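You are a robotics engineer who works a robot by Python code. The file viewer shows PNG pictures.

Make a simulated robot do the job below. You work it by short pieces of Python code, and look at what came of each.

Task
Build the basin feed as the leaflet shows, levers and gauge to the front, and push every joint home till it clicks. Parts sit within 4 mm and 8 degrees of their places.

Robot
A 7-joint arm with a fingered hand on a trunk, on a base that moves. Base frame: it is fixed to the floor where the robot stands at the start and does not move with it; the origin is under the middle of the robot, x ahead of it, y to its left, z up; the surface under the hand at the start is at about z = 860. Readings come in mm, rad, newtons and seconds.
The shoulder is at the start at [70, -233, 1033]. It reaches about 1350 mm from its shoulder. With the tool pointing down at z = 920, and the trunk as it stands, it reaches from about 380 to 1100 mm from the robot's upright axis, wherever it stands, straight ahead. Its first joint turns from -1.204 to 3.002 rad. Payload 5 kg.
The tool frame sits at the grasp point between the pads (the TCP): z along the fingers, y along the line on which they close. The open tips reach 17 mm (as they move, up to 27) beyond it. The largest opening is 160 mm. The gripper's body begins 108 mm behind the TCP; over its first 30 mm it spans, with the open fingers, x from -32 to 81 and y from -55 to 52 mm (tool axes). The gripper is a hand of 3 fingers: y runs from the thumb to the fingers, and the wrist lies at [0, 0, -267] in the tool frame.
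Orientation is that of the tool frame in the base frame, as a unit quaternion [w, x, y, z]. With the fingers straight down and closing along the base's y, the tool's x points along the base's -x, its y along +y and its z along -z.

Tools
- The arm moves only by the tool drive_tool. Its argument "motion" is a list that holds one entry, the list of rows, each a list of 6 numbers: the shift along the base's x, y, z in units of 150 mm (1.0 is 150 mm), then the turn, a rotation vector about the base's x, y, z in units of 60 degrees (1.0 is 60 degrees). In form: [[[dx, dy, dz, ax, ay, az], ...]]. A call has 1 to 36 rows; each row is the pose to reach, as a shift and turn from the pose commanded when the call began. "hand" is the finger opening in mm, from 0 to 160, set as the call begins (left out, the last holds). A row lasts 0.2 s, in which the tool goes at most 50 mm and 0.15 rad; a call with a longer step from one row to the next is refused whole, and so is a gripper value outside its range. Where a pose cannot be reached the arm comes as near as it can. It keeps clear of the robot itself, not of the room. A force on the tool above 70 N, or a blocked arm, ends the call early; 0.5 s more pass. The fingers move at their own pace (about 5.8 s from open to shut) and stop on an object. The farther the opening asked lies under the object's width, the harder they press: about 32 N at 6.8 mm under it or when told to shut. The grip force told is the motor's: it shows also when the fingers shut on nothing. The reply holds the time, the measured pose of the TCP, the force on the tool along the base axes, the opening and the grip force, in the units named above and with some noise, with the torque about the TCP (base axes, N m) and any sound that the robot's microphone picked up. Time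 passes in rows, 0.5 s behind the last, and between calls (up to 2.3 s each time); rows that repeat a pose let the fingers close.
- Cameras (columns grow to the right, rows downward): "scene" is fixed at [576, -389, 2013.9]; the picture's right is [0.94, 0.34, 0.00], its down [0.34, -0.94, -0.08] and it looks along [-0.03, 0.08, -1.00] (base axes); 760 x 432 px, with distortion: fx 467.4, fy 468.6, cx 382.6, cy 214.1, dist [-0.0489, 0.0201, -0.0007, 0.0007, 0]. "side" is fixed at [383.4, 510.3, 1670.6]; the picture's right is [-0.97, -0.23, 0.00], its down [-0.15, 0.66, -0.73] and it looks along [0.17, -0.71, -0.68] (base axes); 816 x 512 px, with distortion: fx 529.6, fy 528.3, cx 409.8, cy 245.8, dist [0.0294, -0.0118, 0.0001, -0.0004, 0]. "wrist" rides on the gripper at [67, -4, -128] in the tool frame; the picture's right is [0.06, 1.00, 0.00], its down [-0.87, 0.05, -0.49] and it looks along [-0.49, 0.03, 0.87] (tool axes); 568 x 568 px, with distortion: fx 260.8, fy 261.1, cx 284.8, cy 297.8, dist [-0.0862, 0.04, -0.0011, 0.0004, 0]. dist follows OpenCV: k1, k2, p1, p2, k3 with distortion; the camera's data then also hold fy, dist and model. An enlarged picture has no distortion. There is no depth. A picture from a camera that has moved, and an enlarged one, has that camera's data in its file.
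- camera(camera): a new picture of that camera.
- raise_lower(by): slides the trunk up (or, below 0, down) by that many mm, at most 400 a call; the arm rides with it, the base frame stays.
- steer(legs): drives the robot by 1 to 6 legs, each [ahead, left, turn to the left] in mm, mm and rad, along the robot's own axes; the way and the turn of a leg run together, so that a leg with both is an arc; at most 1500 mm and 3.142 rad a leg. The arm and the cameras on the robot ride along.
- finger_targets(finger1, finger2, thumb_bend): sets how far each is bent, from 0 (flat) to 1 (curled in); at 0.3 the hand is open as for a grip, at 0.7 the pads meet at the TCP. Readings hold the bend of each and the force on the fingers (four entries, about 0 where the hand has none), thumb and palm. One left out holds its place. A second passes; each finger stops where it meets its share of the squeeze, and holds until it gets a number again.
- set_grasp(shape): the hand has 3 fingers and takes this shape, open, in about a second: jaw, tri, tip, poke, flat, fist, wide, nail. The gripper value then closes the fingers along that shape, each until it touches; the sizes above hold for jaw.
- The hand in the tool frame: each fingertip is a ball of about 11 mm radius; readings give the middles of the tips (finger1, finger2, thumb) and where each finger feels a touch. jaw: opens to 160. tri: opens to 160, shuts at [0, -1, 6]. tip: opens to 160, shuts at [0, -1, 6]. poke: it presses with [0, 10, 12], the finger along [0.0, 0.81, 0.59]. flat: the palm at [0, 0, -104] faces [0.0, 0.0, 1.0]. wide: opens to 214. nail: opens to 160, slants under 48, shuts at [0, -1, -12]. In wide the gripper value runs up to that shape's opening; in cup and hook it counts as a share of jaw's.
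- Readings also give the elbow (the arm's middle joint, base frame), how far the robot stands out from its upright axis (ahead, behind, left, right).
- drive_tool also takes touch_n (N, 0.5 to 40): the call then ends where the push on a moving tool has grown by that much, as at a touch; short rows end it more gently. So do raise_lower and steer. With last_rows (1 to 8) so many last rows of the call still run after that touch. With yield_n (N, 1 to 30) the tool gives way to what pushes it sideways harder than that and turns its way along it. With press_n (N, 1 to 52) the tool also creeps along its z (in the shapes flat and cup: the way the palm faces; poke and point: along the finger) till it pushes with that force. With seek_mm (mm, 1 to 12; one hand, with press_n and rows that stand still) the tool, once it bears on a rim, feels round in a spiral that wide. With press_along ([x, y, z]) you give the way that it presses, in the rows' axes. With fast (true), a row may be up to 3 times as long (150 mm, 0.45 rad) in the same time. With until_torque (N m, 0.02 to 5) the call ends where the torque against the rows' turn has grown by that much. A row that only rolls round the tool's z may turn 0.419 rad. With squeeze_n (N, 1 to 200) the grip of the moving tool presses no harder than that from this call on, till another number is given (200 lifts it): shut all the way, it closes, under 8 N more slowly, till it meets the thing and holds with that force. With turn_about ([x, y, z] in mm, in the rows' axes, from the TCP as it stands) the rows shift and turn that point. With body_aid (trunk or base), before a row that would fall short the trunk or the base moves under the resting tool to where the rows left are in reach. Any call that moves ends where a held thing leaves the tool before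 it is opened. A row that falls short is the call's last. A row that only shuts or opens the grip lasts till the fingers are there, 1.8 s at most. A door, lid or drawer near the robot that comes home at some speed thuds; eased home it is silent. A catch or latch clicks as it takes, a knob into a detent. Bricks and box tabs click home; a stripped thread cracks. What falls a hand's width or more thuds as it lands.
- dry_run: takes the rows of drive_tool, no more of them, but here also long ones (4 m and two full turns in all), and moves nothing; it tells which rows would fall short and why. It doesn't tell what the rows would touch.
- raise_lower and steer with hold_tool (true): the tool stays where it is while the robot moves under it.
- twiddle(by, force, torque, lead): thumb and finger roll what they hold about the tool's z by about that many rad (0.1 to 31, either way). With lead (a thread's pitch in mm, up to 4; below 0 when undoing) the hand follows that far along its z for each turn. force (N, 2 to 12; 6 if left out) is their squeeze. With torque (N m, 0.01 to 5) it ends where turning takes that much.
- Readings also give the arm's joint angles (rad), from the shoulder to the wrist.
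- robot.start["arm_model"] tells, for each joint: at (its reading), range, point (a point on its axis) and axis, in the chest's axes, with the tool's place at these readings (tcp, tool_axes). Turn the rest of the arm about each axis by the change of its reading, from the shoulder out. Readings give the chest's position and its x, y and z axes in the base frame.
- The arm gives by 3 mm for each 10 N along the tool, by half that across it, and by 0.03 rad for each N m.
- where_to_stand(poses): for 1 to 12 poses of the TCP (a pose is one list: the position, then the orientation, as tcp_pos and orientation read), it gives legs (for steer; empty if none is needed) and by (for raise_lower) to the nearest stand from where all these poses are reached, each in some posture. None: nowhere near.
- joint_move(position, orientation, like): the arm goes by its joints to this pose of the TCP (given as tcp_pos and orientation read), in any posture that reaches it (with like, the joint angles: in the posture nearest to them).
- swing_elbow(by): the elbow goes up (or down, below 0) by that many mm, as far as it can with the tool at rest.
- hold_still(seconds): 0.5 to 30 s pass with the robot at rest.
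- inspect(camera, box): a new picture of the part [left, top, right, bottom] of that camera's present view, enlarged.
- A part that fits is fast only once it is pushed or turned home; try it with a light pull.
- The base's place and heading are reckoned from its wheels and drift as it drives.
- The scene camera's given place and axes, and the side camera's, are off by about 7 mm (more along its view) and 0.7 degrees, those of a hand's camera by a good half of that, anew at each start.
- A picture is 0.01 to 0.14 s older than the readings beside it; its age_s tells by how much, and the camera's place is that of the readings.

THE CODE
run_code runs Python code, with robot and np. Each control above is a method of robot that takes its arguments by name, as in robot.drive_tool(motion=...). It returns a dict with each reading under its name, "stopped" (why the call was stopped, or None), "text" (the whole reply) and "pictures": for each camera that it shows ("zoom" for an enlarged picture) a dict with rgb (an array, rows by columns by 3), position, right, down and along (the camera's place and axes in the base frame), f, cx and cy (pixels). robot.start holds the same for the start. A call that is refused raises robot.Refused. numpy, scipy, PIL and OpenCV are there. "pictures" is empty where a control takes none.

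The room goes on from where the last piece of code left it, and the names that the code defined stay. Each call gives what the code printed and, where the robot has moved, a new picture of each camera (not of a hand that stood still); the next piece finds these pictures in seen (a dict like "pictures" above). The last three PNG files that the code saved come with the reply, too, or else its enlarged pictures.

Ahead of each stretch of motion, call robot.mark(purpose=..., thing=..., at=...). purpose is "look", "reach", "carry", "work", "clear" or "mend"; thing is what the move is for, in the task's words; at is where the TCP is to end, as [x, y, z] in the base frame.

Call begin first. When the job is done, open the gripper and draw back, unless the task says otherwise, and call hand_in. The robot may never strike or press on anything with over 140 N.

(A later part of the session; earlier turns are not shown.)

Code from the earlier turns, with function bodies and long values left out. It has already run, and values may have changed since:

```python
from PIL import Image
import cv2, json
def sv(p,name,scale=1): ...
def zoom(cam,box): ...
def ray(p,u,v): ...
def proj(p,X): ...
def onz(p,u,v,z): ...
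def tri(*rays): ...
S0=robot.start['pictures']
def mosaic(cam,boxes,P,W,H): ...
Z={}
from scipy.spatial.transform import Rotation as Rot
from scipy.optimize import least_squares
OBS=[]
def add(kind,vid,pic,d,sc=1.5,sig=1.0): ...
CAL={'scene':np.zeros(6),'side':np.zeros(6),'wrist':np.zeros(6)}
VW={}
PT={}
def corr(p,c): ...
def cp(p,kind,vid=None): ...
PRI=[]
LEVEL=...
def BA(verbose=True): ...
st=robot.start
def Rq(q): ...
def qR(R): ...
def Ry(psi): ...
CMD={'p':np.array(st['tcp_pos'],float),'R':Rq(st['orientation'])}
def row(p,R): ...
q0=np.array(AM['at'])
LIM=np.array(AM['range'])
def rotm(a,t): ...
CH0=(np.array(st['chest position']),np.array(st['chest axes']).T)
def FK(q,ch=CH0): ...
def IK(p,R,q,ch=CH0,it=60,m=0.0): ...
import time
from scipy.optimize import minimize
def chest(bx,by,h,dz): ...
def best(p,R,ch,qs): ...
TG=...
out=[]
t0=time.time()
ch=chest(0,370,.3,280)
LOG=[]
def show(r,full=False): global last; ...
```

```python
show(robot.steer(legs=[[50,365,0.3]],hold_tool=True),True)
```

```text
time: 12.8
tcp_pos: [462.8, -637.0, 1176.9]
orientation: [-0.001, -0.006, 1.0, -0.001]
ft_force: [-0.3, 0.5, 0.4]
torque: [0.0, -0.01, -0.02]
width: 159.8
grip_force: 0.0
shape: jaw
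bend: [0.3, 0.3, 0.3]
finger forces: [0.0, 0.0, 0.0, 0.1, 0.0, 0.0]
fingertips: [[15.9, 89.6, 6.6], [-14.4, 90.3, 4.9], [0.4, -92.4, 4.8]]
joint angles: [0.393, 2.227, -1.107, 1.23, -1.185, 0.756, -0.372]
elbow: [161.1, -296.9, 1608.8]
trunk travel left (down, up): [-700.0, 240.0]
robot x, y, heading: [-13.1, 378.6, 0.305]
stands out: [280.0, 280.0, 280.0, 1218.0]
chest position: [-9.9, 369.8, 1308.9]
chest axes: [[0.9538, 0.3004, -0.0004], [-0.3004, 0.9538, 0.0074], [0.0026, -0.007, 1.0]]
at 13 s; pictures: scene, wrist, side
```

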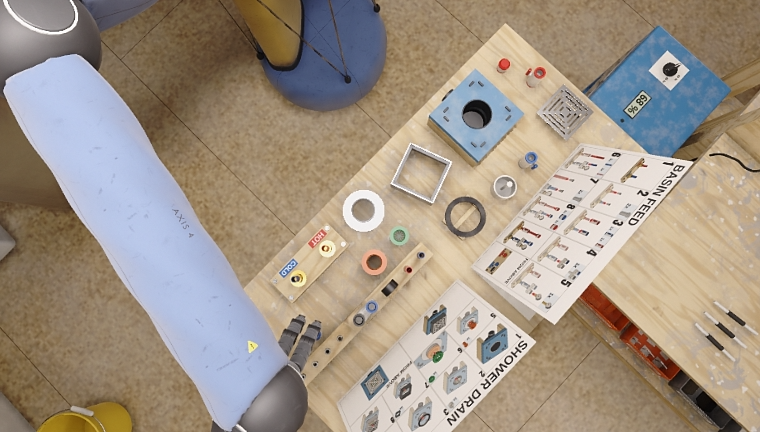

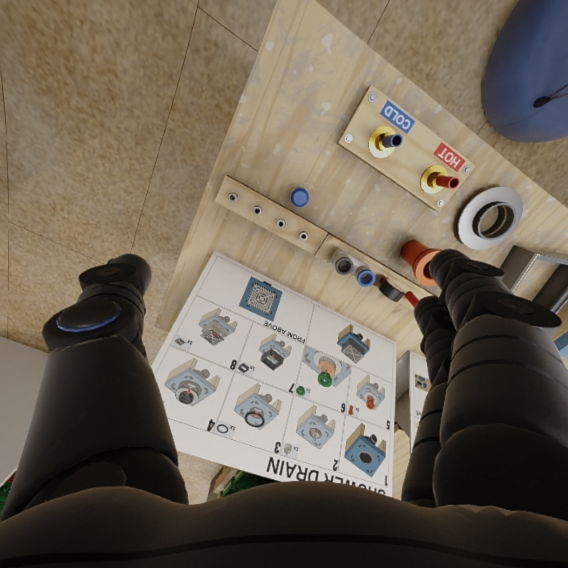

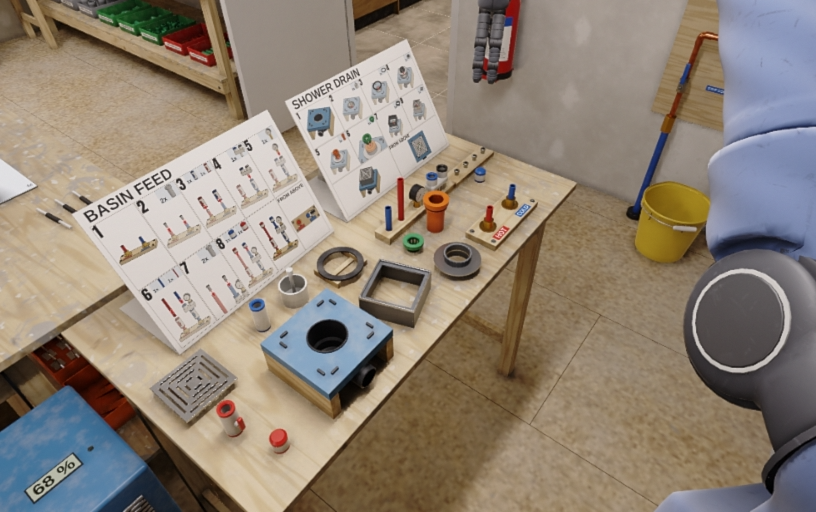

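```python
from scipy.ndimage import map_coordinates, gaussian_filter
def rect(p,c,half,res=0.1):
    n=int(2*half/res)+1; g=np.linspace(-half,half,n); X,Y=np.meshgrid(g,-g)
    P=np.stack([X+c[0],Y+c[1],np.full_like(X,c[2])],-1).reshape(-1,3)
    uv=proj(p,P).astype(np.float32).reshape(n,n,2)
    return cv2.remap(p['rgb'],uv[...,0],uv[...,1],cv2.INTER_CUBIC)
def cam(c): return robot.camera(camera=c)['pictures'][c]
def zoomat(c,X,half,full=None):
    full=full or (cam(c) if c=='wrist' else S0[c]); q=cp(full,c)
    u,v=proj(q,X)[0]; d=(np.array(X)-q['position'])@q['along']; H,W=full['rgb'].shape[:2]
    h=max(half*q['f']/d,H/12); w=h*W/H
    if d<0 or not(0<u<W and 0<v<H): return None
    u=np.clip(u,w,W-w);v=np.clip(v,h,H-h)
    return zoom(c,[u-w,v-h,u+w,v+h])
def ringfit(p,c,radii,search=3,res=0.1):
    half=max(radii)+search+2; im=rect(p,c,half,res); n=im.shape[0]; res=2*half/(n-1)
    f=np.sqrt(im.astype(float)+8); gx=np.stack([gaussian_filter(f[...,k],1.5,order=(0,1)) for k in range(3)]);gy=np.stack([gaussian_filter(f[...,k],1.5,order=(1,0)) for k in range(3)])
    m=int(search/res); sc=np.zeros((2*m+1,2*m+1),np.float32); c0=(n-1)/2
    for a in np.linspace(0,2*np.pi,72,endpoint=False):
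        rad=np.sqrt(((gx*np.cos(a)+gy*np.sin(a))**2).sum(0)); tan=np.sqrt(((-gx*np.sin(a)+gy*np.cos(a))**2).sum(0))
        g=np.sqrt(np.maximum(rad-tan,0)).astype(np.float32)
        for r in radii: sc+=cv2.getRectSubPix(g,(2*m+1,2*m+1),(float(c0+r/res*np.cos(a)),float(c0+r/res*np.sin(a))))
    sc=gaussian_filter(sc,1); j,i=np.unravel_index(sc.argmax(),sc.shape)
    X=np.array([c[0]+(i-m)*res,c[1]-(j-m)*res,c[2]])
    vis=cv2.resize(im,(300,300)); k=300/n
    for r in radii:
        for a in np.linspace(0,2*np.pi,24,endpoint=False): cv2.circle(vis,(int((c0+i-m+.5+r/res*np.cos(a))*k),int((c0+j-m+.5+r/res*np.sin(a))*k)),1,(0,255,0),-1)
    return X,sc.max()/72/len(radii),vis
def profile(p,c,rmax):
    im=np.sqrt(rect(p,c,rmax,0.05).astype(float)+8); c0=(im.shape[0]-1)/2; rr=np.arange(1,rmax-.2,.05); a=np.linspace(0,2*np.pi,90)[:,None]
    v=np.stack([map_coordinates(im[...,k],[c0+rr/.05*np.sin(a),c0+rr/.05*np.cos(a)],order=1) for k in range(3)])
    g=np.sqrt(np.linalg.norm(gaussian_filter(v,(0,0,2),order=(0,0,1)),axis=0)).mean(0)
    return [(round(float(rr[i]),2),round(float(g[i]),2)) for i in range(1,len(g)-1) if g[i]>g[i-1] and g[i]>g[i+1] and g[i]>.6*g.max()]
for n,k,c,rm in [('hot','w_base','wrist',10),('cold','w_base','wrist',10),('hot','sc_base','scene',10),('i1','w_ins','wrist',10),('i4','w_ins','wrist',10),('i3','sc_ins','scene',10),('mblue','w_rack','wrist',18),('mblack','sc_rack','scene',18),('bcap','w_ins','wrist',18),('rcap','sc_red','scene',18),('rvalve','sc_red','scene',18),('bvalve','sc_blue','scene',18),('orange','sc_rack','scene',35),('rpipe','sc_rack','scene',10)]:
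    print(n,profile(cp(Z[k],c,0),PT[n],rm))
```

```text
hot [(6.1, 0.85), (7.5, 0.64)]
cold [(5.4, 0.71), (6.15, 0.9), (7.5, 0.67)]
hot [(5.9, 0.85), (6.3, 0.78), (7.45, 0.71)]
i1 [(4.1, 1.18), (6.35, 0.94)]
i4 [(4.25, 0.85), (6.3, 0.53), (7.25, 0.56)]
i3 [(4.2, 1.12)]
mblue [(9.9, 0.67), (14.0, 0.7)]
mblack [(7.95, 0.86), (9.85, 0.93)]
bcap [(10.0, 0.77)]
rcap [(10.95, 0.4), (11.65, 0.27)]
rvalve [(4.5, 0.27), (5.25, 0.24), (6.0, 0.26), (9.25, 0.37), (9.65, 0.39), (9.8, 0.39), (10.65, 0.25), (13.05, 0.35), (13.55, 0.31), (14.05, 0.28), (14.25, 0.28), (14.8, 0.27)]
bvalve [(9.35, 0.51), (10.15, 0.44), (13.55, 0.36), (14.0, 0.4), (14.2, 0.39)]
orange [(16.6, 0.55), (18.1, 0.79), (28.95, 0.58)]
rpipe [(6.1, 0.87)]
at 13 s; pictures: none, as the robot has not moved
```

```python
RAD={n:[6.1,7.5] for n in ('hot','cold','rpipe','bpipe')}
RAD.update({n:[4.2,6.35] for n in ('i1','i2','i3','i4')}); RAD.update({n:[9.9,14] for n in ('mblue','mblack','rvalve','bvalve')})
RAD.update(bcap=[10],rcap=[10],orange=[18.1,29]); RAD.update({n:[6.0] for n in ('bHF','bHB','bCF','bCB')})
def tile(ims,name,cols=6):
    if not ims: return
    cols=min(cols,len(ims))
    while len(ims)%cols: ims.append(np.zeros_like(ims[0]))
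    Image.fromarray(np.vstack([np.hstack(ims[i:i+cols]) for i in range(0,len(ims),cols)])).save(name)
PEND={}
def observe(c,vid,names,search=3,name='a.png',off=(0,0,0)):
    full=cam(c) if c=='wrist' else S0[c]; ims=[]
    for n in names:
        z=zoomat(c,PT[n]+off,max(RAD[n])+search+8,full)
        if z is None: print(n,'out');continue
        q=cp(z,c,vid); X,s,vis=ringfit(q,PT[n]+off,RAD[n],search)
        u,v=proj(q,X)[0]; sig=max(.6,.1*z['f']/np.linalg.norm(X-q['position']))
        PEND[(c,vid,n)]=(c,vid,{k:v_ for k,v_ in z.items() if k!='rgb'},n,u,v,sig)
        print(c,n,(X-PT[n])[:2].round(1),round(s,2),end=' | ')
        cv2.putText(vis,n,(4,20),0,.7,(255,255,0),2); ims.append(cv2.resize(vis,(220,220),interpolation=cv2.INTER_AREA))
    print(); tile(ims,name)
def accept(c,vid,skip=()):
    global OBS
    for k in list(PEND):
        if k[0]==c and k[1]==vid:
            o=PEND.pop(k)
            if k[2] in skip: continue
            OBS=[a for a in OBS if (a[0],a[1],a[3])!=k]+[o]
al=['hot','cold','i1','i2','i3','i4','mblue','mblack','bcap','rcap','rvalve','bvalve','rpipe','bpipe','orange']
observe('scene',0,al+['bHF','bHB','bCF'],2,'a.png');observe('side',0,al+['bHF','bHB','bCF'],2,'b.png')
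observe('wrist',1,al[:9]+['bHF','bHB','bCF','bCB'],12,'c.png')
```

```text
scene hot [0.3 0.1] 0.96 | scene cold [0. 0.] 0.89 | scene i1 [-0.2  0.1] 0.75 | scene i2 [-0.2  0. ] 1.01 | scene i3 [-0.1  0.1] 1.16 | scene i4 [0. 0.] 0.6 | scene mblue [0.1 0. ] 0.82 | scene mblack [ 0.1 -0.1] 0.89 | scene bcap [-2.   1.5] 0.26 | scene rcap [ 0.2 -0.9] 0.63 | scene rvalve [ 0.1 -1.2] 0.75 | scene bvalve [ 0.1 -0.7] 0.83 | scene rpipe [0.  0.2] 0.83 | scene bpipe [-0.2  0.2] 0.87 | scene orange [0.1 0.3] 0.91 | scene bHF [-0.1 -0.1] 0.79 | scene bHB [-0.2  0. ] 0.74 | scene bCF [0.1 0.1] 0.9 | 
side hot [0.1 0.6] 0.67 | side cold [0.  0.4] 0.69 | side i1 [0.1 0.4] 0.75 | side i2 [0.  0.1] 0.77 | side i3 [0.  0.2] 0.73 | side i4 [ 0.1 -0.1] 0.63 | side mblue [0.3 0. ] 0.56 | side mblack [0.1 0. ] 0.56 | side bcap [0. 1.] 0.42 | side rcap [ 0.1 -0.1] 0.61 | side rvalve [ 0.2 -0.3] 0.73 | side bvalve [0.2 0.1] 0.69 | side rpipe [0.1 0.1] 0.65 | side bpipe [0. 0.] 0.71 | side orange [0.2 0. ] 0.62 | side bHF [-0.2  1.3] 0.72 | side bHB [-0.1  1.1] 0.65 | side bCF [0.2 1.5] 0.71 | 
wrist hot [-10.8  -1.1] 0.99 | wrist cold [-11.4  -0.6] 0.97 | wrist i1 [-12.   -1.4] 0.73 | wrist i2 [-12.   -1.2] 0.53 | wrist i3 [-12.   -1.1] 0.42 | wrist i4 [-12.   -2.9] 0.37 | wrist mblue [-11.9  -2. ] 0.89 | wrist mblack [-12.   -1.7] 0.93 | wrist bcap [-12.  -1.] 0.41 | wrist bHF [-10.6  -2.1] 0.68 | wrist bHB [-11.1  -2.5] 0.72 | wrist bCF [-11.2  -0.5] 0.76 | wrist bCB [-11.6  -0.7] 0.74 |
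at 13 s; pictures: a.png, b.png, c.png
```

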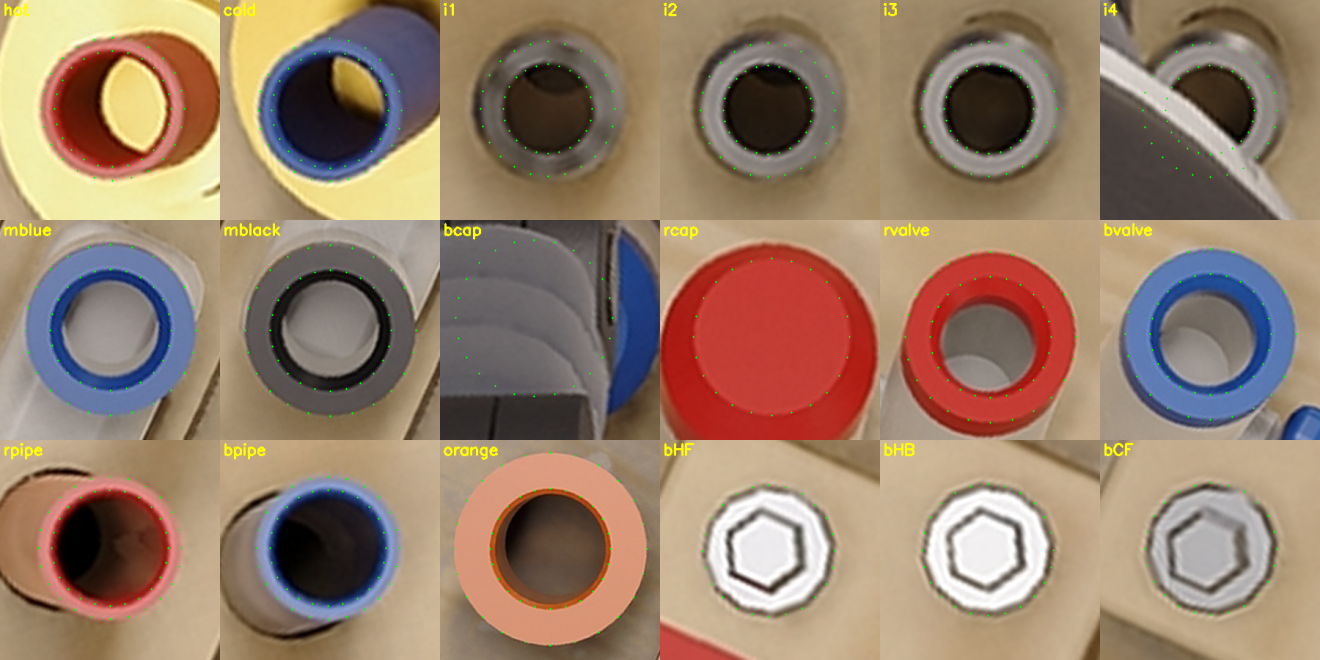

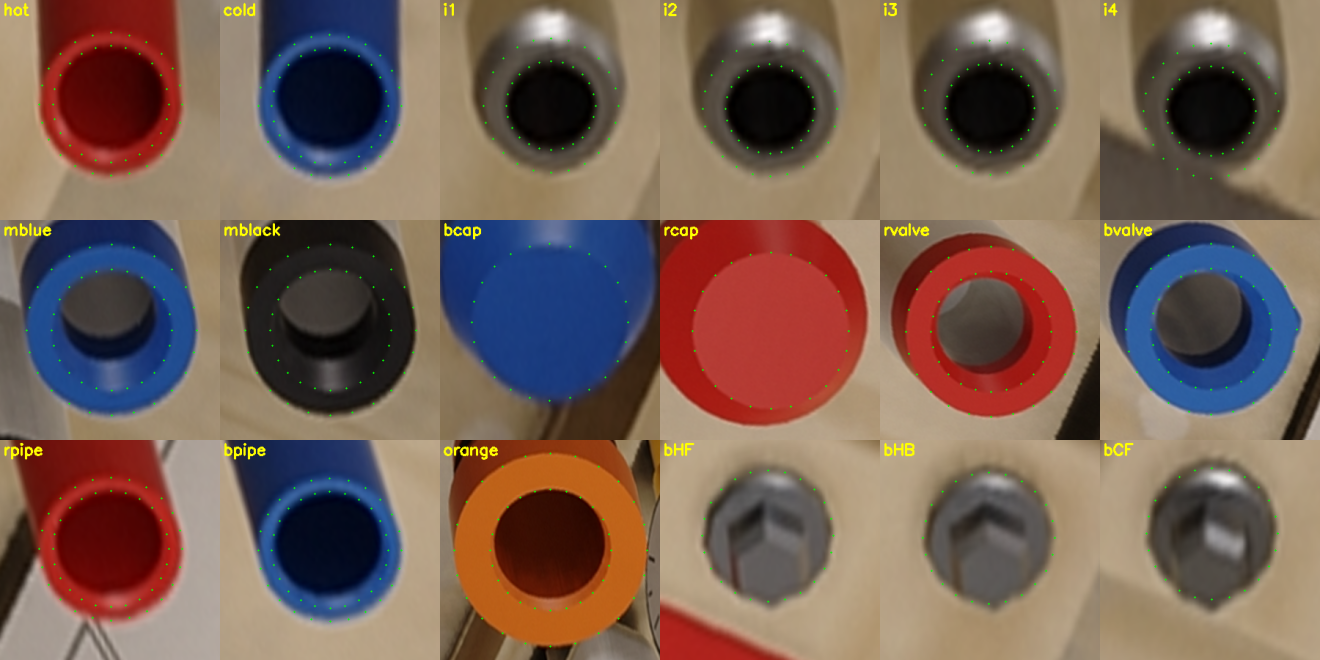

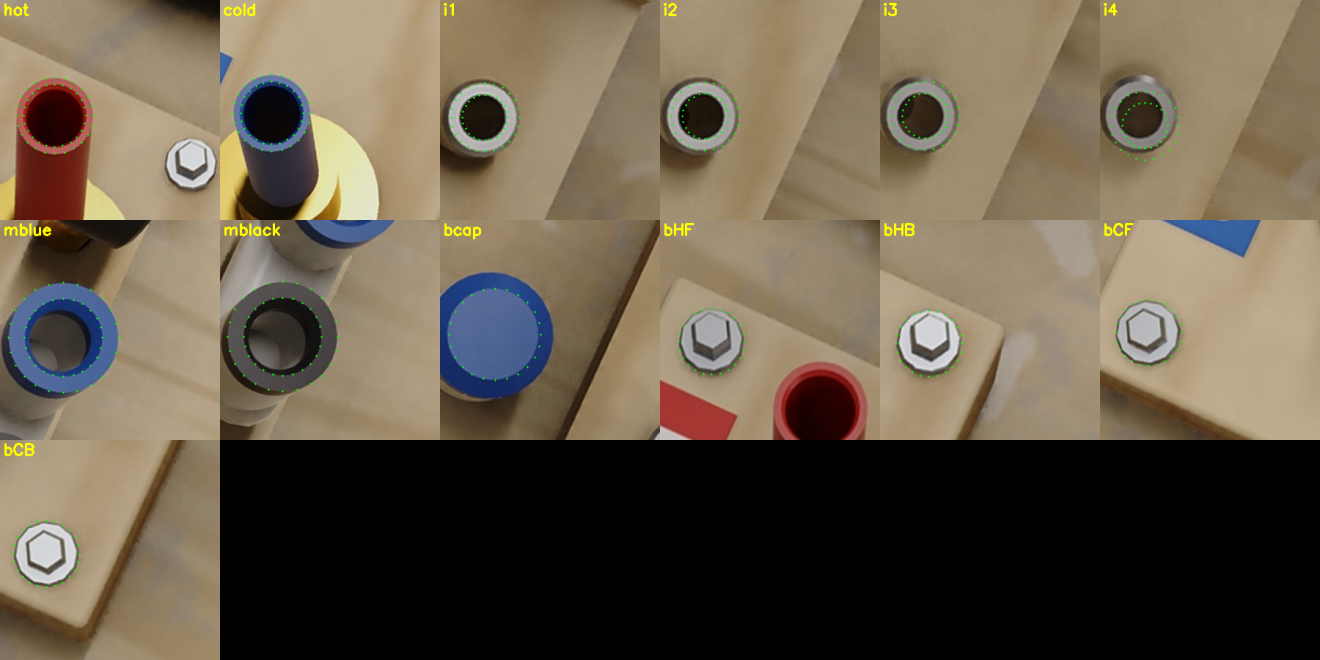

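```python
accept('scene',0,skip=('i4','bcap'));accept('side',0)
observe('wrist',1,al[:9]+['bHF','bHB','bCF','bCB'],3,'c.png',off=np.array([-12,-1,0]));accept('wrist',1)
OBS=[o for o in OBS if not(o[0]=='wrist' and o[1]==0 and o[3] in('bHF','bHB','bCF','bCB'))]
VSIG={0:np.array([10,10,10,.01,.01,.01])}; VDEF=np.array([.35,.35,.35,.0015,.0015,.0015])
def BA(verbose=True):
    names=sorted({o[3] for o in OBS}); vids=sorted({o[1] for o in OBS if o[0]=='wrist'})
    x0=np.concatenate([CAL['scene'],CAL['side'],CAL['wrist']]+[VW.get(v,np.zeros(6)) for v in vids]+[PT[n] for n in names])
    groups={}
    for o in OBS: groups.setdefault((o[0],o[1],tuple(o[2]['position']),tuple(o[2]['along']),tuple(o[2]['right'])),[]).append(o)
    G=[(g[0][0],g[0][1],dict(g[0][2],f=1.,fy=1.,cx=0.,cy=0.),[a[3] for a in g],np.array([[(a[4]-a[2]['cx'])/a[2]['f'],(a[5]-a[2]['cy'])/a[2]['f']] for a in g]),np.array([[a[6]/a[2]['f']] for a in g])) for g in groups.values()]
    def unpack(x):
        cal={'scene':x[:6],'side':x[6:12],'wrist':x[12:18]}
        vw={v:x[18+6*i:24+6*i] for i,v in enumerate(vids)}; b=18+6*len(vids)
        return cal,vw,{n:x[b+3*i:b+3*i+3] for i,n in enumerate(names)}
    def res(x,det=False):
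        cal,vw,pt=unpack(x); r=[];D=[]
        for c,v,p,ns,uv,sg in G:
            q=corr(p,cal[c]+(vw[v] if c=='wrist' else 0))
            e=(proj(q,[pt[a] for a in ns])-uv)/sg
            r.append(e.ravel())
            if det: D+=[(c,v,a,b.round(1)) for a,b in zip(ns,e)]
        if det: return D
        for k in ('scene','side'): r.append(cal[k]/np.array([12,12,12,.012,.012,.012]))
        r.append(cal['wrist']/np.array([3,3,5,.005,.005,.005]))
        for v in vids: r.append(vw[v]/VSIG.get(v,VDEF))
        for L_ in LEVEL:
            z=np.array([pt[n][2] for n in L_ if n in pt]); r.append((z-z.mean())/.15)
        for n,X,s in PRI: r.append((pt[n]-np.array(X))/np.array(s))
        return np.concatenate(r)
    s=least_squares(res,x0,x_scale='jac',max_nfev=8)
    s=least_squares(res,s.x,x_scale='jac',loss='soft_l1',f_scale=2,max_nfev=12)
    cal,vw,pt=unpack(s.x); CAL.update(cal);VW.update(vw);PT.update(pt)
    cov=np.linalg.pinv(s.jac.T@s.jac); sd=unpack(np.sqrt(np.diag(cov)))[2]
    print('cost',round(s.cost,1),[d for d in res(s.x,True) if np.abs(d[3]).max()>2.5],'last view',vids[-1],VW[vids[-1]][:3].round(2),VW[vids[-1]][3:].round(4))
    if verbose:
        print('wrist',CAL['wrist'][:3].round(1),np.degrees(CAL['wrist'][3:]).round(2))
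        for n in (names if verbose is True else verbose): print(n,PT[n].round(1),sd[n].round(1))
BA(al)
d=PT['hot']-PT['cold'];print(np.degrees(np.arctan2(d[1],d[0])),np.linalg.norm(d))
CMD={'p':np.array(last['tcp_pos'],float),'R':Rq(last['orientation'])}
print(robot.dry_run(motion=[[[0,0,0,0,0,0]]])['text'])
print(CMD['p']+CMD['R'].apply(last['fingertips']))
for n,z,ps in [('i4',890,(66,156)),('hot',940,(-24,66,156)),('hot',1150,(66,156)),('cold',1150,(66,156)),('rvalve',920,(66,)),('bvalve',920,(230,)),('rcap',885,(66,))]:
    for psi in ps:
        r=robot.dry_run(motion=[[row([*PT[n][:2],z],Ry(psi))]])
        print(n,z,psi,r['text'].split('\n')[0][:200])
```

```text
wrist hot [-10.9  -1.2] 0.97 | wrist cold [-11.4  -0.6] 0.97 | wrist i1 [-12.4  -1.3] 1.38 | wrist i2 [-12.8  -1.2] 1.32 | wrist i3 [-12.9  -1.1] 1.17 | wrist i4 [-13.1  -1. ] 1.08 | wrist mblue [-11.8  -1.9] 0.89 | wrist mblack [-12.1  -1.7] 0.96 | wrist bcap [-12.5  -0.9] 0.9 | wrist bHF [-10.6  -2.1] 0.69 | wrist bHB [-11.2  -2.6] 0.7 | wrist bCF [-11.2  -0.5] 0.77 | wrist bCB [-11.6  -0.8] 0.74 | 
cost 13.9 [] last view 1 [-0.01  0.03  0.01] [ 0.0002  0.0001 -0.0001]
wrist [-0.5  1.4  1.8] [ 0.19 -0.01 -0.  ]
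hot [ 411.7 -414.6  935.3] [3.7 3.3 6.1]
cold [ 370.2 -505.4  935.3] [3.6 3.  6.1]
i1 [ 513.8 -604.1  890.7] [3.9 3.1 6.4]
i2 [ 496.3 -642.3  890.7] [3.9 3.1 6.4]
i3 [ 478.9 -680.3  890.7] [3.8 3.2 6.4]
i4 [ 461.4 -718.4  890.7] [3.8 3.4 6.4]
mblue [ 559.9 -503.4  936.6] [4.  3.1 6.1]
mblack [ 542.4 -541.6  936.6] [4.  3.1 6.1]
bcap [ 454.8 -616.3  892.6] [3.8 3.1 6.4]
rcap [671.2 165.7 892.6] [5.5 7.3 6.4]
rvalve [755.2 155.7 926.7] [5.8 7.3 6.2]
bvalve [798.8 -50.1 926.7] [5.7 5.8 6.2]
rpipe [ 609.2 -395.4  994.5] [4.3 3.5 5.7]
bpipe [ 628.  -354.6  944.7] [4.4 3.7 6. ]
orange [ 531.2 -405.7  946.7] [4.  3.4 6. ]
65.4170456496436 99.77393385109959
every row is in reach
fingertips at the last pose, as now bent (base frame): [[446.0, -546.0, 1172.0], [476.0, -545.0, 1172.0], [463.0, -728.0, 1174.0]]
[[ 445.81271792 -547.61066979 1170.15389795]
 [ 476.10545419 -546.54377574 1171.79153832]
 [ 463.49943022 -729.40761891 1172.28450819]]
i4 890 66 every row is in reach
i4 890 156 every row is in reach
hot 940 -24 every row is in reach
hot 940 66 every row is in reach
hot 940 156 every row is in reach
hot 1150 66 every row is in reach
hot 1150 156 every row is in reach
cold 1150 66 every row is in reach
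cold 1150 156 every row is in reach
rvalve 920 66 every row is in reach
bvalve 920 230 every row is in reach
rcap 885 66 every row is in reach
at 13 s; pictures: scene, wrist, side, c.png
```

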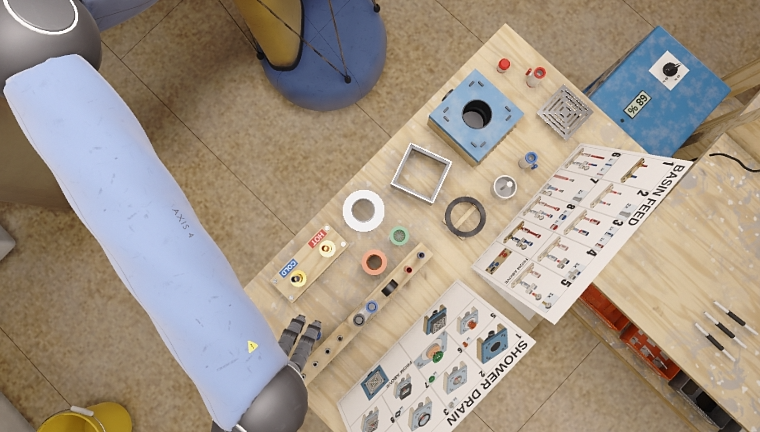

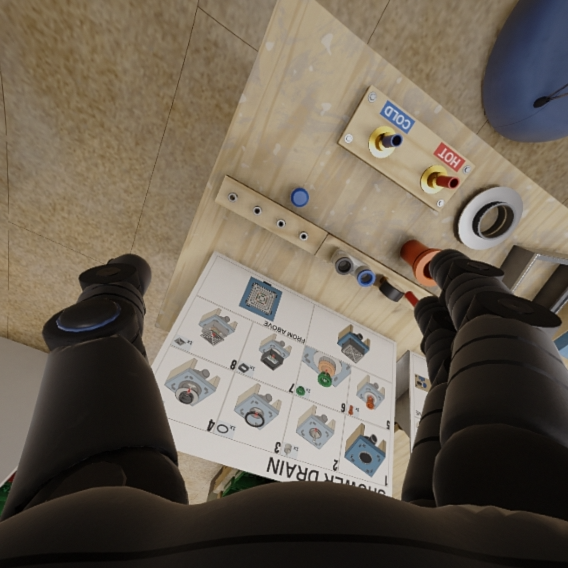

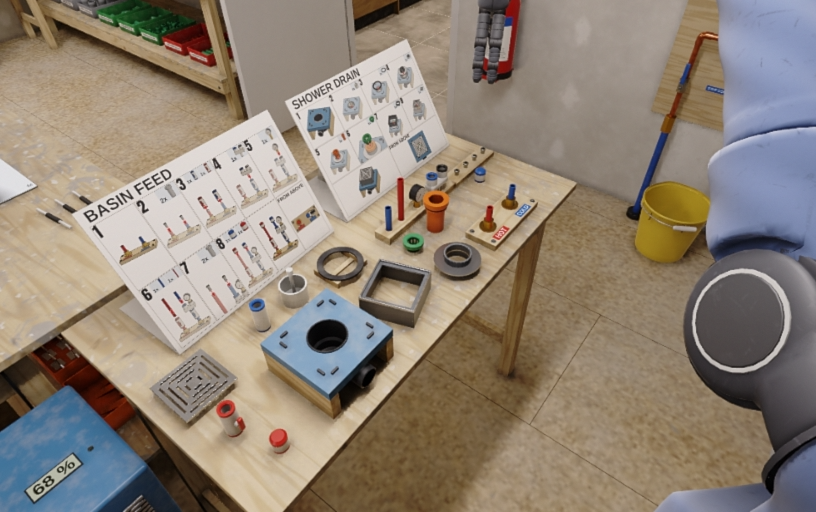

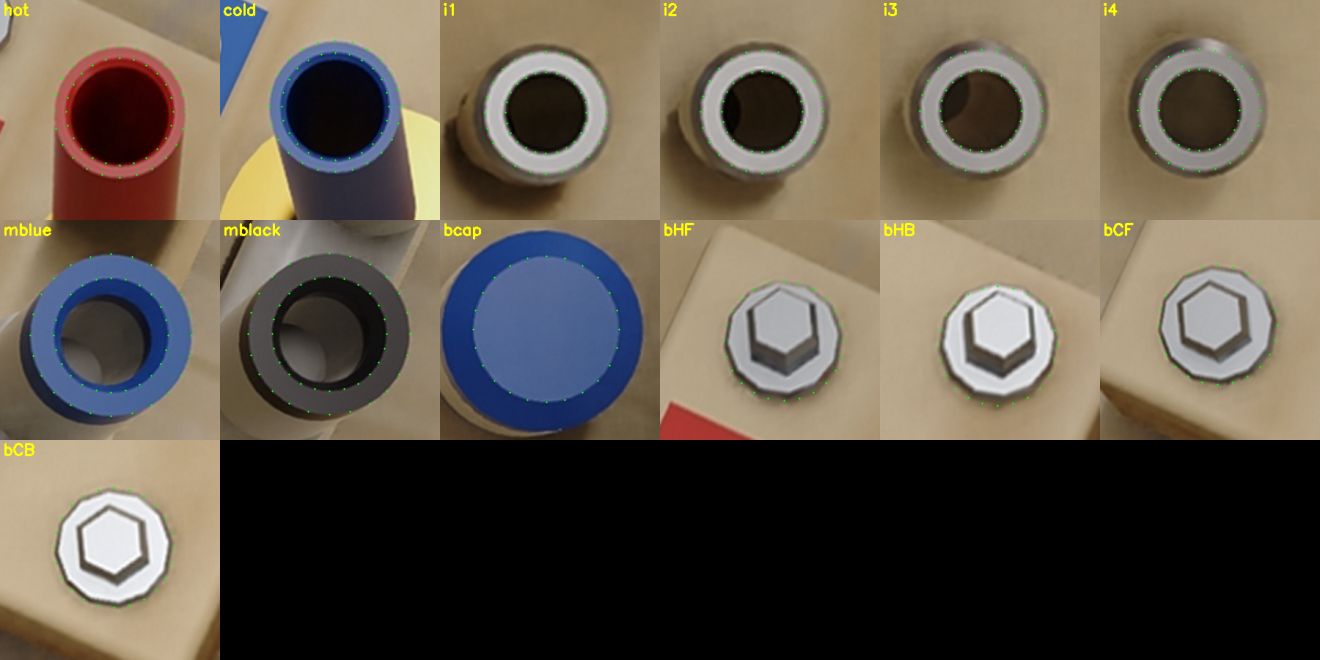

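```python
from scipy.interpolate import PchipInterpolator
AU=65.45
U=np.array([np.cos(np.radians(AU)),np.sin(np.radians(AU)),0]); FR=np.array([-U[1],U[0],0]); EZ=np.array([0,0,1.])
def sync(r=None):
    r=r or last; CMD['p']=np.array(r['tcp_pos'],float); CMD['R']=Rq(r['orientation'])
def plan(pts,R=None,n=None,vmax=42,rspan=(0,1),blend=25,rv=None):
    pts=np.array([CMD['p']]+[np.array(p,float) for p in pts]); R=R if R is not None else CMD['R']
    seg=np.linalg.norm(np.diff(pts,axis=0),axis=1)+1e-6; P=[pts[0]]
    for i in range(1,len(pts)-1):
        b=min(blend,seg[i-1]/2,seg[i]/2); a=pts[i]+(pts[i-1]-pts[i])*b/seg[i-1]; c=pts[i]+(pts[i+1]-pts[i])*b/seg[i]
        P+=[(1-t)**2*a+2*t*(1-t)*pts[i]+t*t*c for t in np.linspace(0,1,15)]
    P=np.array(P+[pts[-1]]); s=np.concatenate([[0],np.cumsum(np.linalg.norm(np.diff(P,axis=0),axis=1)+1e-9)]); L=s[-1]
    rv=(R*CMD['R'].inv()).as_rotvec() if rv is None else rv
    for N in range(n or 3,80):
        t=(np.arange(N)+.5)/N; ramp=min(.5,4/N); v=np.sin(np.pi/2*np.minimum(1,np.minimum(t,1-t)/ramp)); f=np.cumsum(v)/v.sum()
        g=np.clip((f-rspan[0])/(rspan[1]-rspan[0]),0,1)
        if np.diff(np.r_[0,f]).max()*L<=vmax and np.diff(np.r_[0,g]).max()*np.linalg.norm(rv)<=.145: break
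    return [(np.array([np.interp(a*L,s,P[:,k]) for k in range(3)]),Rot.from_rotvec(rv*b)*CMD['R']) for a,b in zip(f,g)]
def run(poses,hold=0,full=False,**kw):
    poses=list(poses)+[poses[-1]]*hold
    while poses:
        part,poses=poses[:36],poses[36:]
        r=robot.drive_tool(motion=[[row(p,R) for p,R in part]],**kw); show(r,full)
        CMD['p'],CMD['R']=part[-1]
        if r['stopped']: sync(r); break
    return r
def go(pts,R=None,n=None,vmax=42,rspan=(0,1),blend=25,**kw): return run(plan(pts,R,n,vmax,rspan,blend),**kw)
def still(n=1,**kw): return run([(CMD['p'],CMD['R'])]*n,**kw)
def mark(p,t,at): robot.mark(purpose=p,thing=t,at=[float(round(a,1)) for a in at])
RF=Ry(AU+90)
tgt=PT['i4']-3.3*FR+EZ*45
mark('reach','first pipe sleeve',PT['i4']-3.3*FR+EZ*3)
r=go([tgt+EZ*70,tgt],RF,n=22,hand=28,rspan=(0,.85),hold=2)
print(tgt)
observe('wrist',2,['i4','i3','i2','i1','bcap','mblack','cold','hot'],5)
```

```text
t 18.4 stop None tcp [462.5, -717.3, 938.5] psi 155.1 zdir [0.0051 0.0032] F [0.0, 0.6, -0.4] T [0.03, 0.03, 0.01] w 27.1 g 0.0
   q [0.26, 1.967, -1.396, 1.077, -0.623, 0.806, -1.237] tips [[14.5, 25.2, 7.2], [-14.7, 25.0, 6.3], [0.0, -25.9, 5.1]] ff [0.0, 0.0, 0.0, 0.0, 0.0, 0.0]
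    {'mean force': [0.2, -0.35, 0.03], "joints allow a turn about the tool's z of": [4.887, -3.142]}
[ 464.38085367 -719.78990696  935.70202751]
wrist i4 [-3.2 -0.7] 1.48 | wrist i3 [-3.3 -1.1] 1.42 | wrist i2 [-3.4 -1.3] 1.52 | wrist i1 [-3.4 -1.6] 1.43 | wrist bcap [-3.  -1.4] 0.8 | wrist mblack [-3.6 -2.5] 0.92 | wrist cold [ 4.2 -4.5] 0.07 | wrist hot [-1.4 -1.2] 0.18 |
at 18 s; pictures: scene, wrist, side, a.png
```

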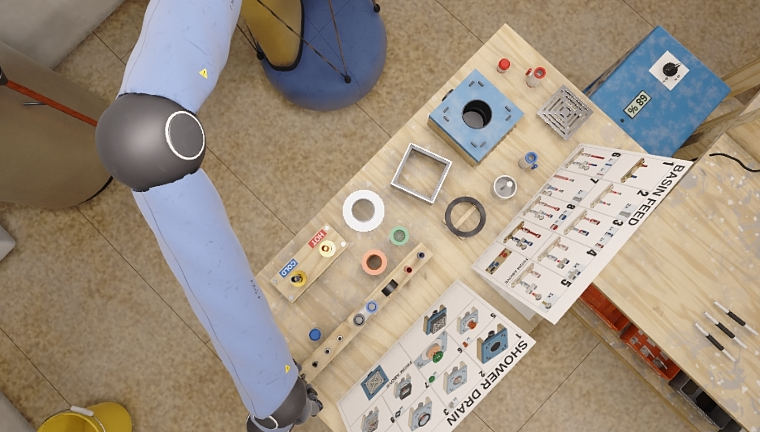

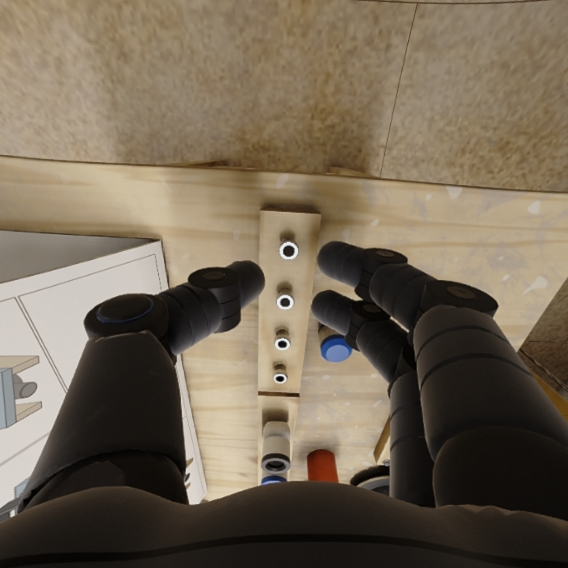

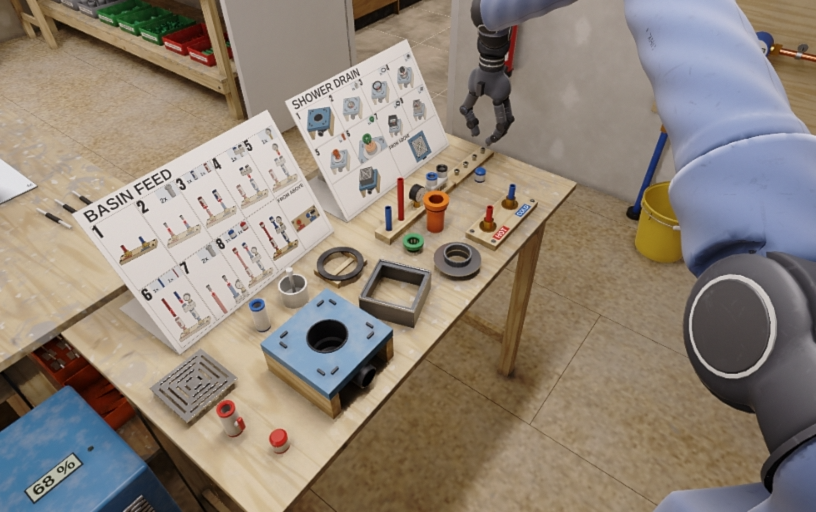

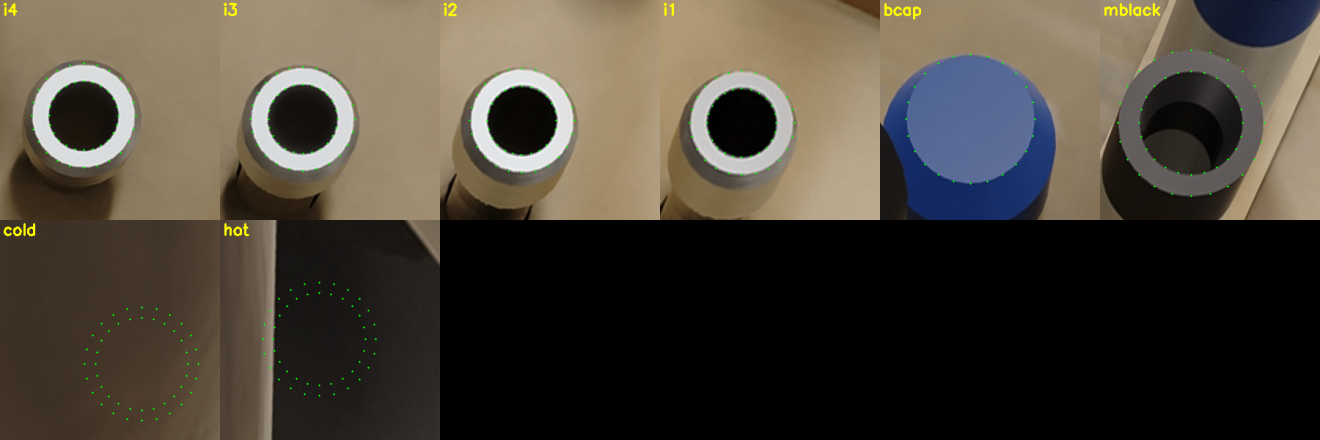

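```python
accept('wrist',2,skip=('cold','hot'));BA(['i4','i1','hot','cold'])
for n in ('i1','i2','i3','i4'): RAD[n]=[4.15,6.2]
def T2B(x,r=None):
    r=r or last; return np.array(r['tcp_pos'])+Rq(r['orientation']).apply(x)
def B2T(X,r=None):
    r=r or last; return Rq(r['orientation']).inv().apply(np.array(X)-np.array(r['tcp_pos']))
def circ(c,r,n=EZ,k=48):
    n=np.array(n,float)/np.linalg.norm(n); a=np.cross(n,[1,0,0.01]);a/=np.linalg.norm(a);b=np.cross(n,a);t=np.linspace(0,2*np.pi,k,endpoint=False)[:,None]
    return np.array(c)+r*(a*np.cos(t)+b*np.sin(t))
def overlay(q,sets,name,sc=1.5):
    im=cv2.resize(q['rgb'],None,fx=sc,fy=sc,interpolation=cv2.INTER_CUBIC); im=(255*(im/255.)**.75).astype(np.uint8)
    for P in sets:
        for u,v in proj(q,P): cv2.circle(im,(int(round((u+.5)*sc-.5)),int(round((v+.5)*sc-.5))),1,(0,255,0),-1)
    Image.fromarray(im).save(name)
def balls(q,r=None): return [circ(c,11,c-q['position']) for c in T2B((r or last)['fingertips'],r)]
rr=[robot.camera(camera='wrist') for _ in range(3)]
for a in rr: print(a.get('tcp_pos'),a['pictures']['wrist']['position'],a['text'][:100])
for c,nm in (('wrist','a.png'),('side','b.png')):
    q=cp(zoomat(c,T2B([0,0,6]),50 if c=='wrist' else 70),c); overlay(q,balls(q),nm); Z['tips_'+c]=q
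```

```text
cost 14.9 [] last view 2 [-0.02  0.02 -0.02] [-0.      0.0001 -0.0007]
wrist [-2.3  0.   1. ] [ 0.26 -0.03  0.01]
i4 [ 459.6 -720.8  888.6] [0.9 0.9 4.2]
i1 [ 512.4 -606.   888.5] [0.9 1.  4.2]
hot [ 410.  -415.5  933.5] [1.4 1.5 4. ]
cold [ 368.2 -506.6  933.5] [1.2 1.3 4. ]
None [ 436.6 -778.5 1065.2] taken
None [ 436.6 -778.5 1065.2] taken
None [ 436.6 -778.5 1065.2] taken
at 18 s; pictures: a.png, b.png
```

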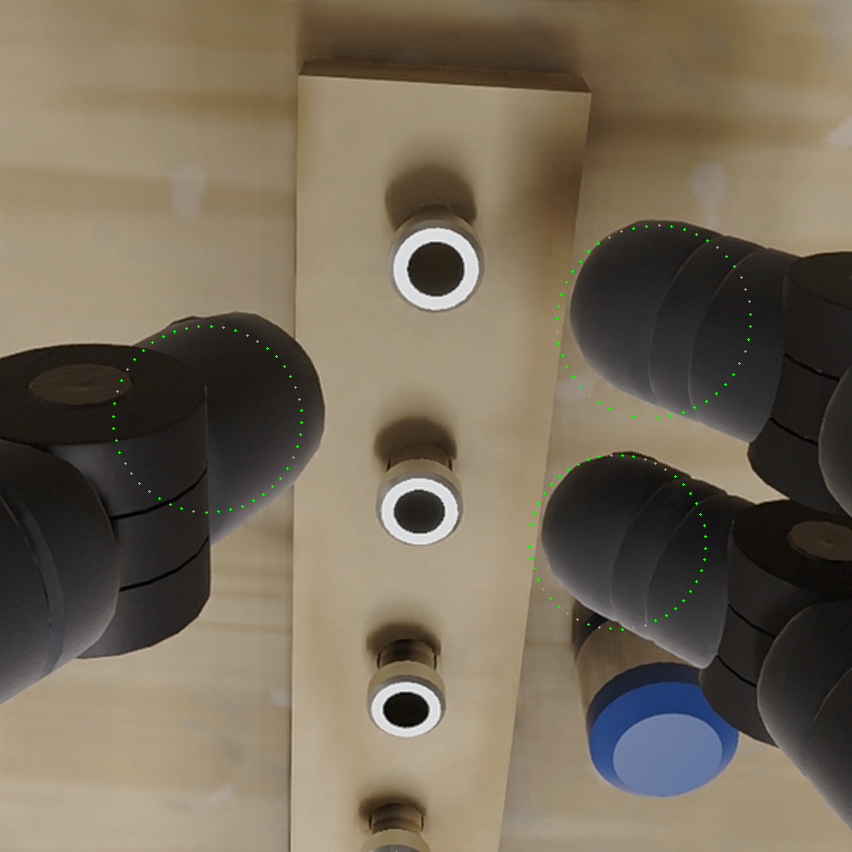

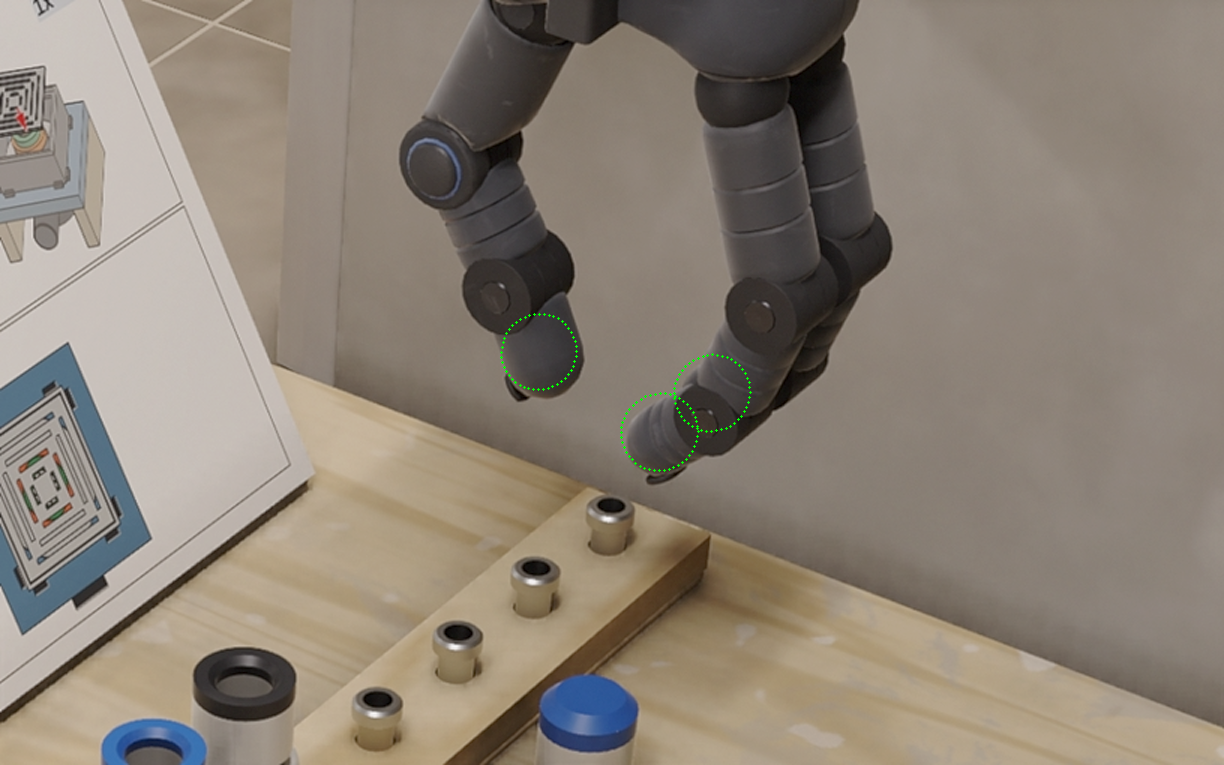

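```python
zw=zoomat('wrist',T2B([0,0,6]),50); zs=zoomat('side',T2B([0,0,6]),70)
add('wrist',2,zw,dict(f1=(661,311),f2=(624,534),th=(223,414)),sig=3)
add('side',0,zs,dict(f2=(660,436),th=(542,357)),sig=1.5)
for n,x in zip(('f1','f2','th'),([14.8,25,6.5],[-14.8,25,6.2],[0,-25.9,5])):
    PT[n]=T2B(x); PRI.append((n,T2B(x),.6))
BA(['i4','i1','hot','cold','endF','HFc'])
a=(255*(zs['rgb'][190:390,300:520]/255.)**.6).astype(np.uint8)
Image.fromarray(cv2.resize(a,None,fx=4.5,fy=4.5,interpolation=cv2.INTER_CUBIC)).save('a.png'); print(zs['f']/np.linalg.norm(T2B([0,0,6])-zs['position'])*4.5,'px/mm')
```

```text
cost 16.7 [] last view 2 [-0.15 -0.02 -0.1 ] [ 0.0001 -0.0002 -0.0008]
wrist [-3.2  0.8  0.3] [0.19 0.02 0.01]
i4 [ 460.5 -720.9  890.1] [0.4 0.5 0.7]
i1 [ 513.2 -606.3  890.1] [0.6 0.6 0.7]
hot [ 410.9 -415.9  934.9] [1.2 1.  0.7]
cold [ 369.1 -507.   934.9] [0.9 0.8 0.7]
endF [ 430.6 -733.4  875.6] [0.5 0.7 0.9]
HFc [ 360.5 -420.3  878.1] [1.3 1.1 0.8]
9.9157535280824 px/mm
at 18 s; pictures: a.png
```

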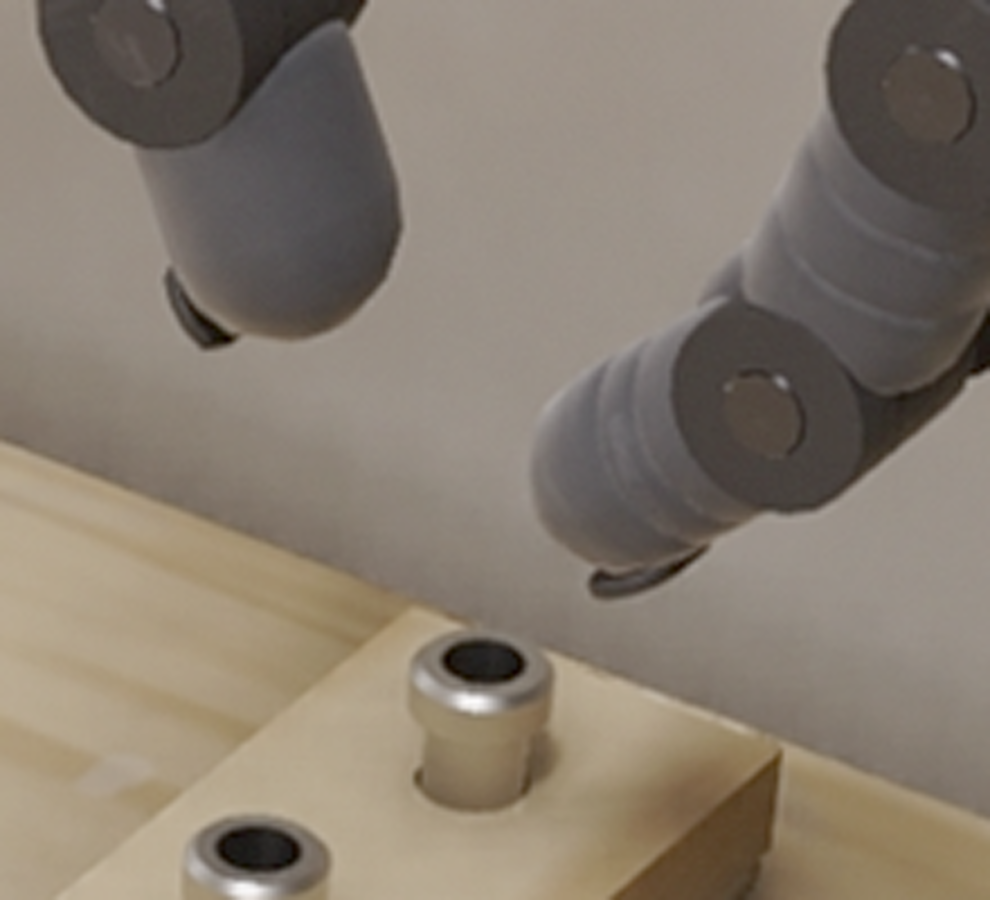

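```python
sync()
g=PT['i4']-3.6*FR+EZ*3.0
r=go([g+EZ*15,g],RF,n=10,hand=18,touch_n=2.5,hold=2)
print(g)
def look(X=None,half=40,sets=(),sh=60):
    X=T2B([0,0,8]) if X is None else X
    for c,nm in (('wrist','a.png'),('side','b.png')):
        q=cp(zoomat(c,X,half if c=='wrist' else sh),c); overlay(q,list(sets),nm,1.4); Z[c]=q
observe('wrist',3,['i4','i3','i2','i1'],3,'c.png')
look()
```

```text
t 21.3 stop stopped in row 11: the force on the tool changed by as much as was asked; the commanded pose now lies on the row's line, as far along as the tool got tcp [462.4, -723.7, 895.3] psi 155.6 zdir [-0.005  -0.0032] F [0.4, -0.1, 0.7] T [-0.03, -0.02, 0.0] w 17.7 g 0.1
   q [0.257, 1.908, -1.419, 1.037, -0.592, 0.785, -1.232] tips [[15.0, 18.5, 5.2], [-15.5, 19.9, 6.1], [0.2, -20.8, 4.9]] ff [0.0, 0.3, 0.1, 0.0, 0.0, 0.0]
    {"joints allow a turn about the tool's z of": [4.887, -3.142], 'stopped in row 11': "the force on the tool changed by as much as was asked; the commanded pose now lies on the row's line, as far along as the tool got"}
[ 463.79102073 -722.39301903  893.13735581]
wrist i4 [ 0.3 -0.8] 1.37 | wrist i3 [ 0.3 -0.6] 1.35 | wrist i2 [ 0.5 -0.5] 1.32 | wrist i1 [ 0.5 -0.4] 1.17 |
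at 21 s; pictures: scene, wrist, side, c.png, a.png, b.png
```

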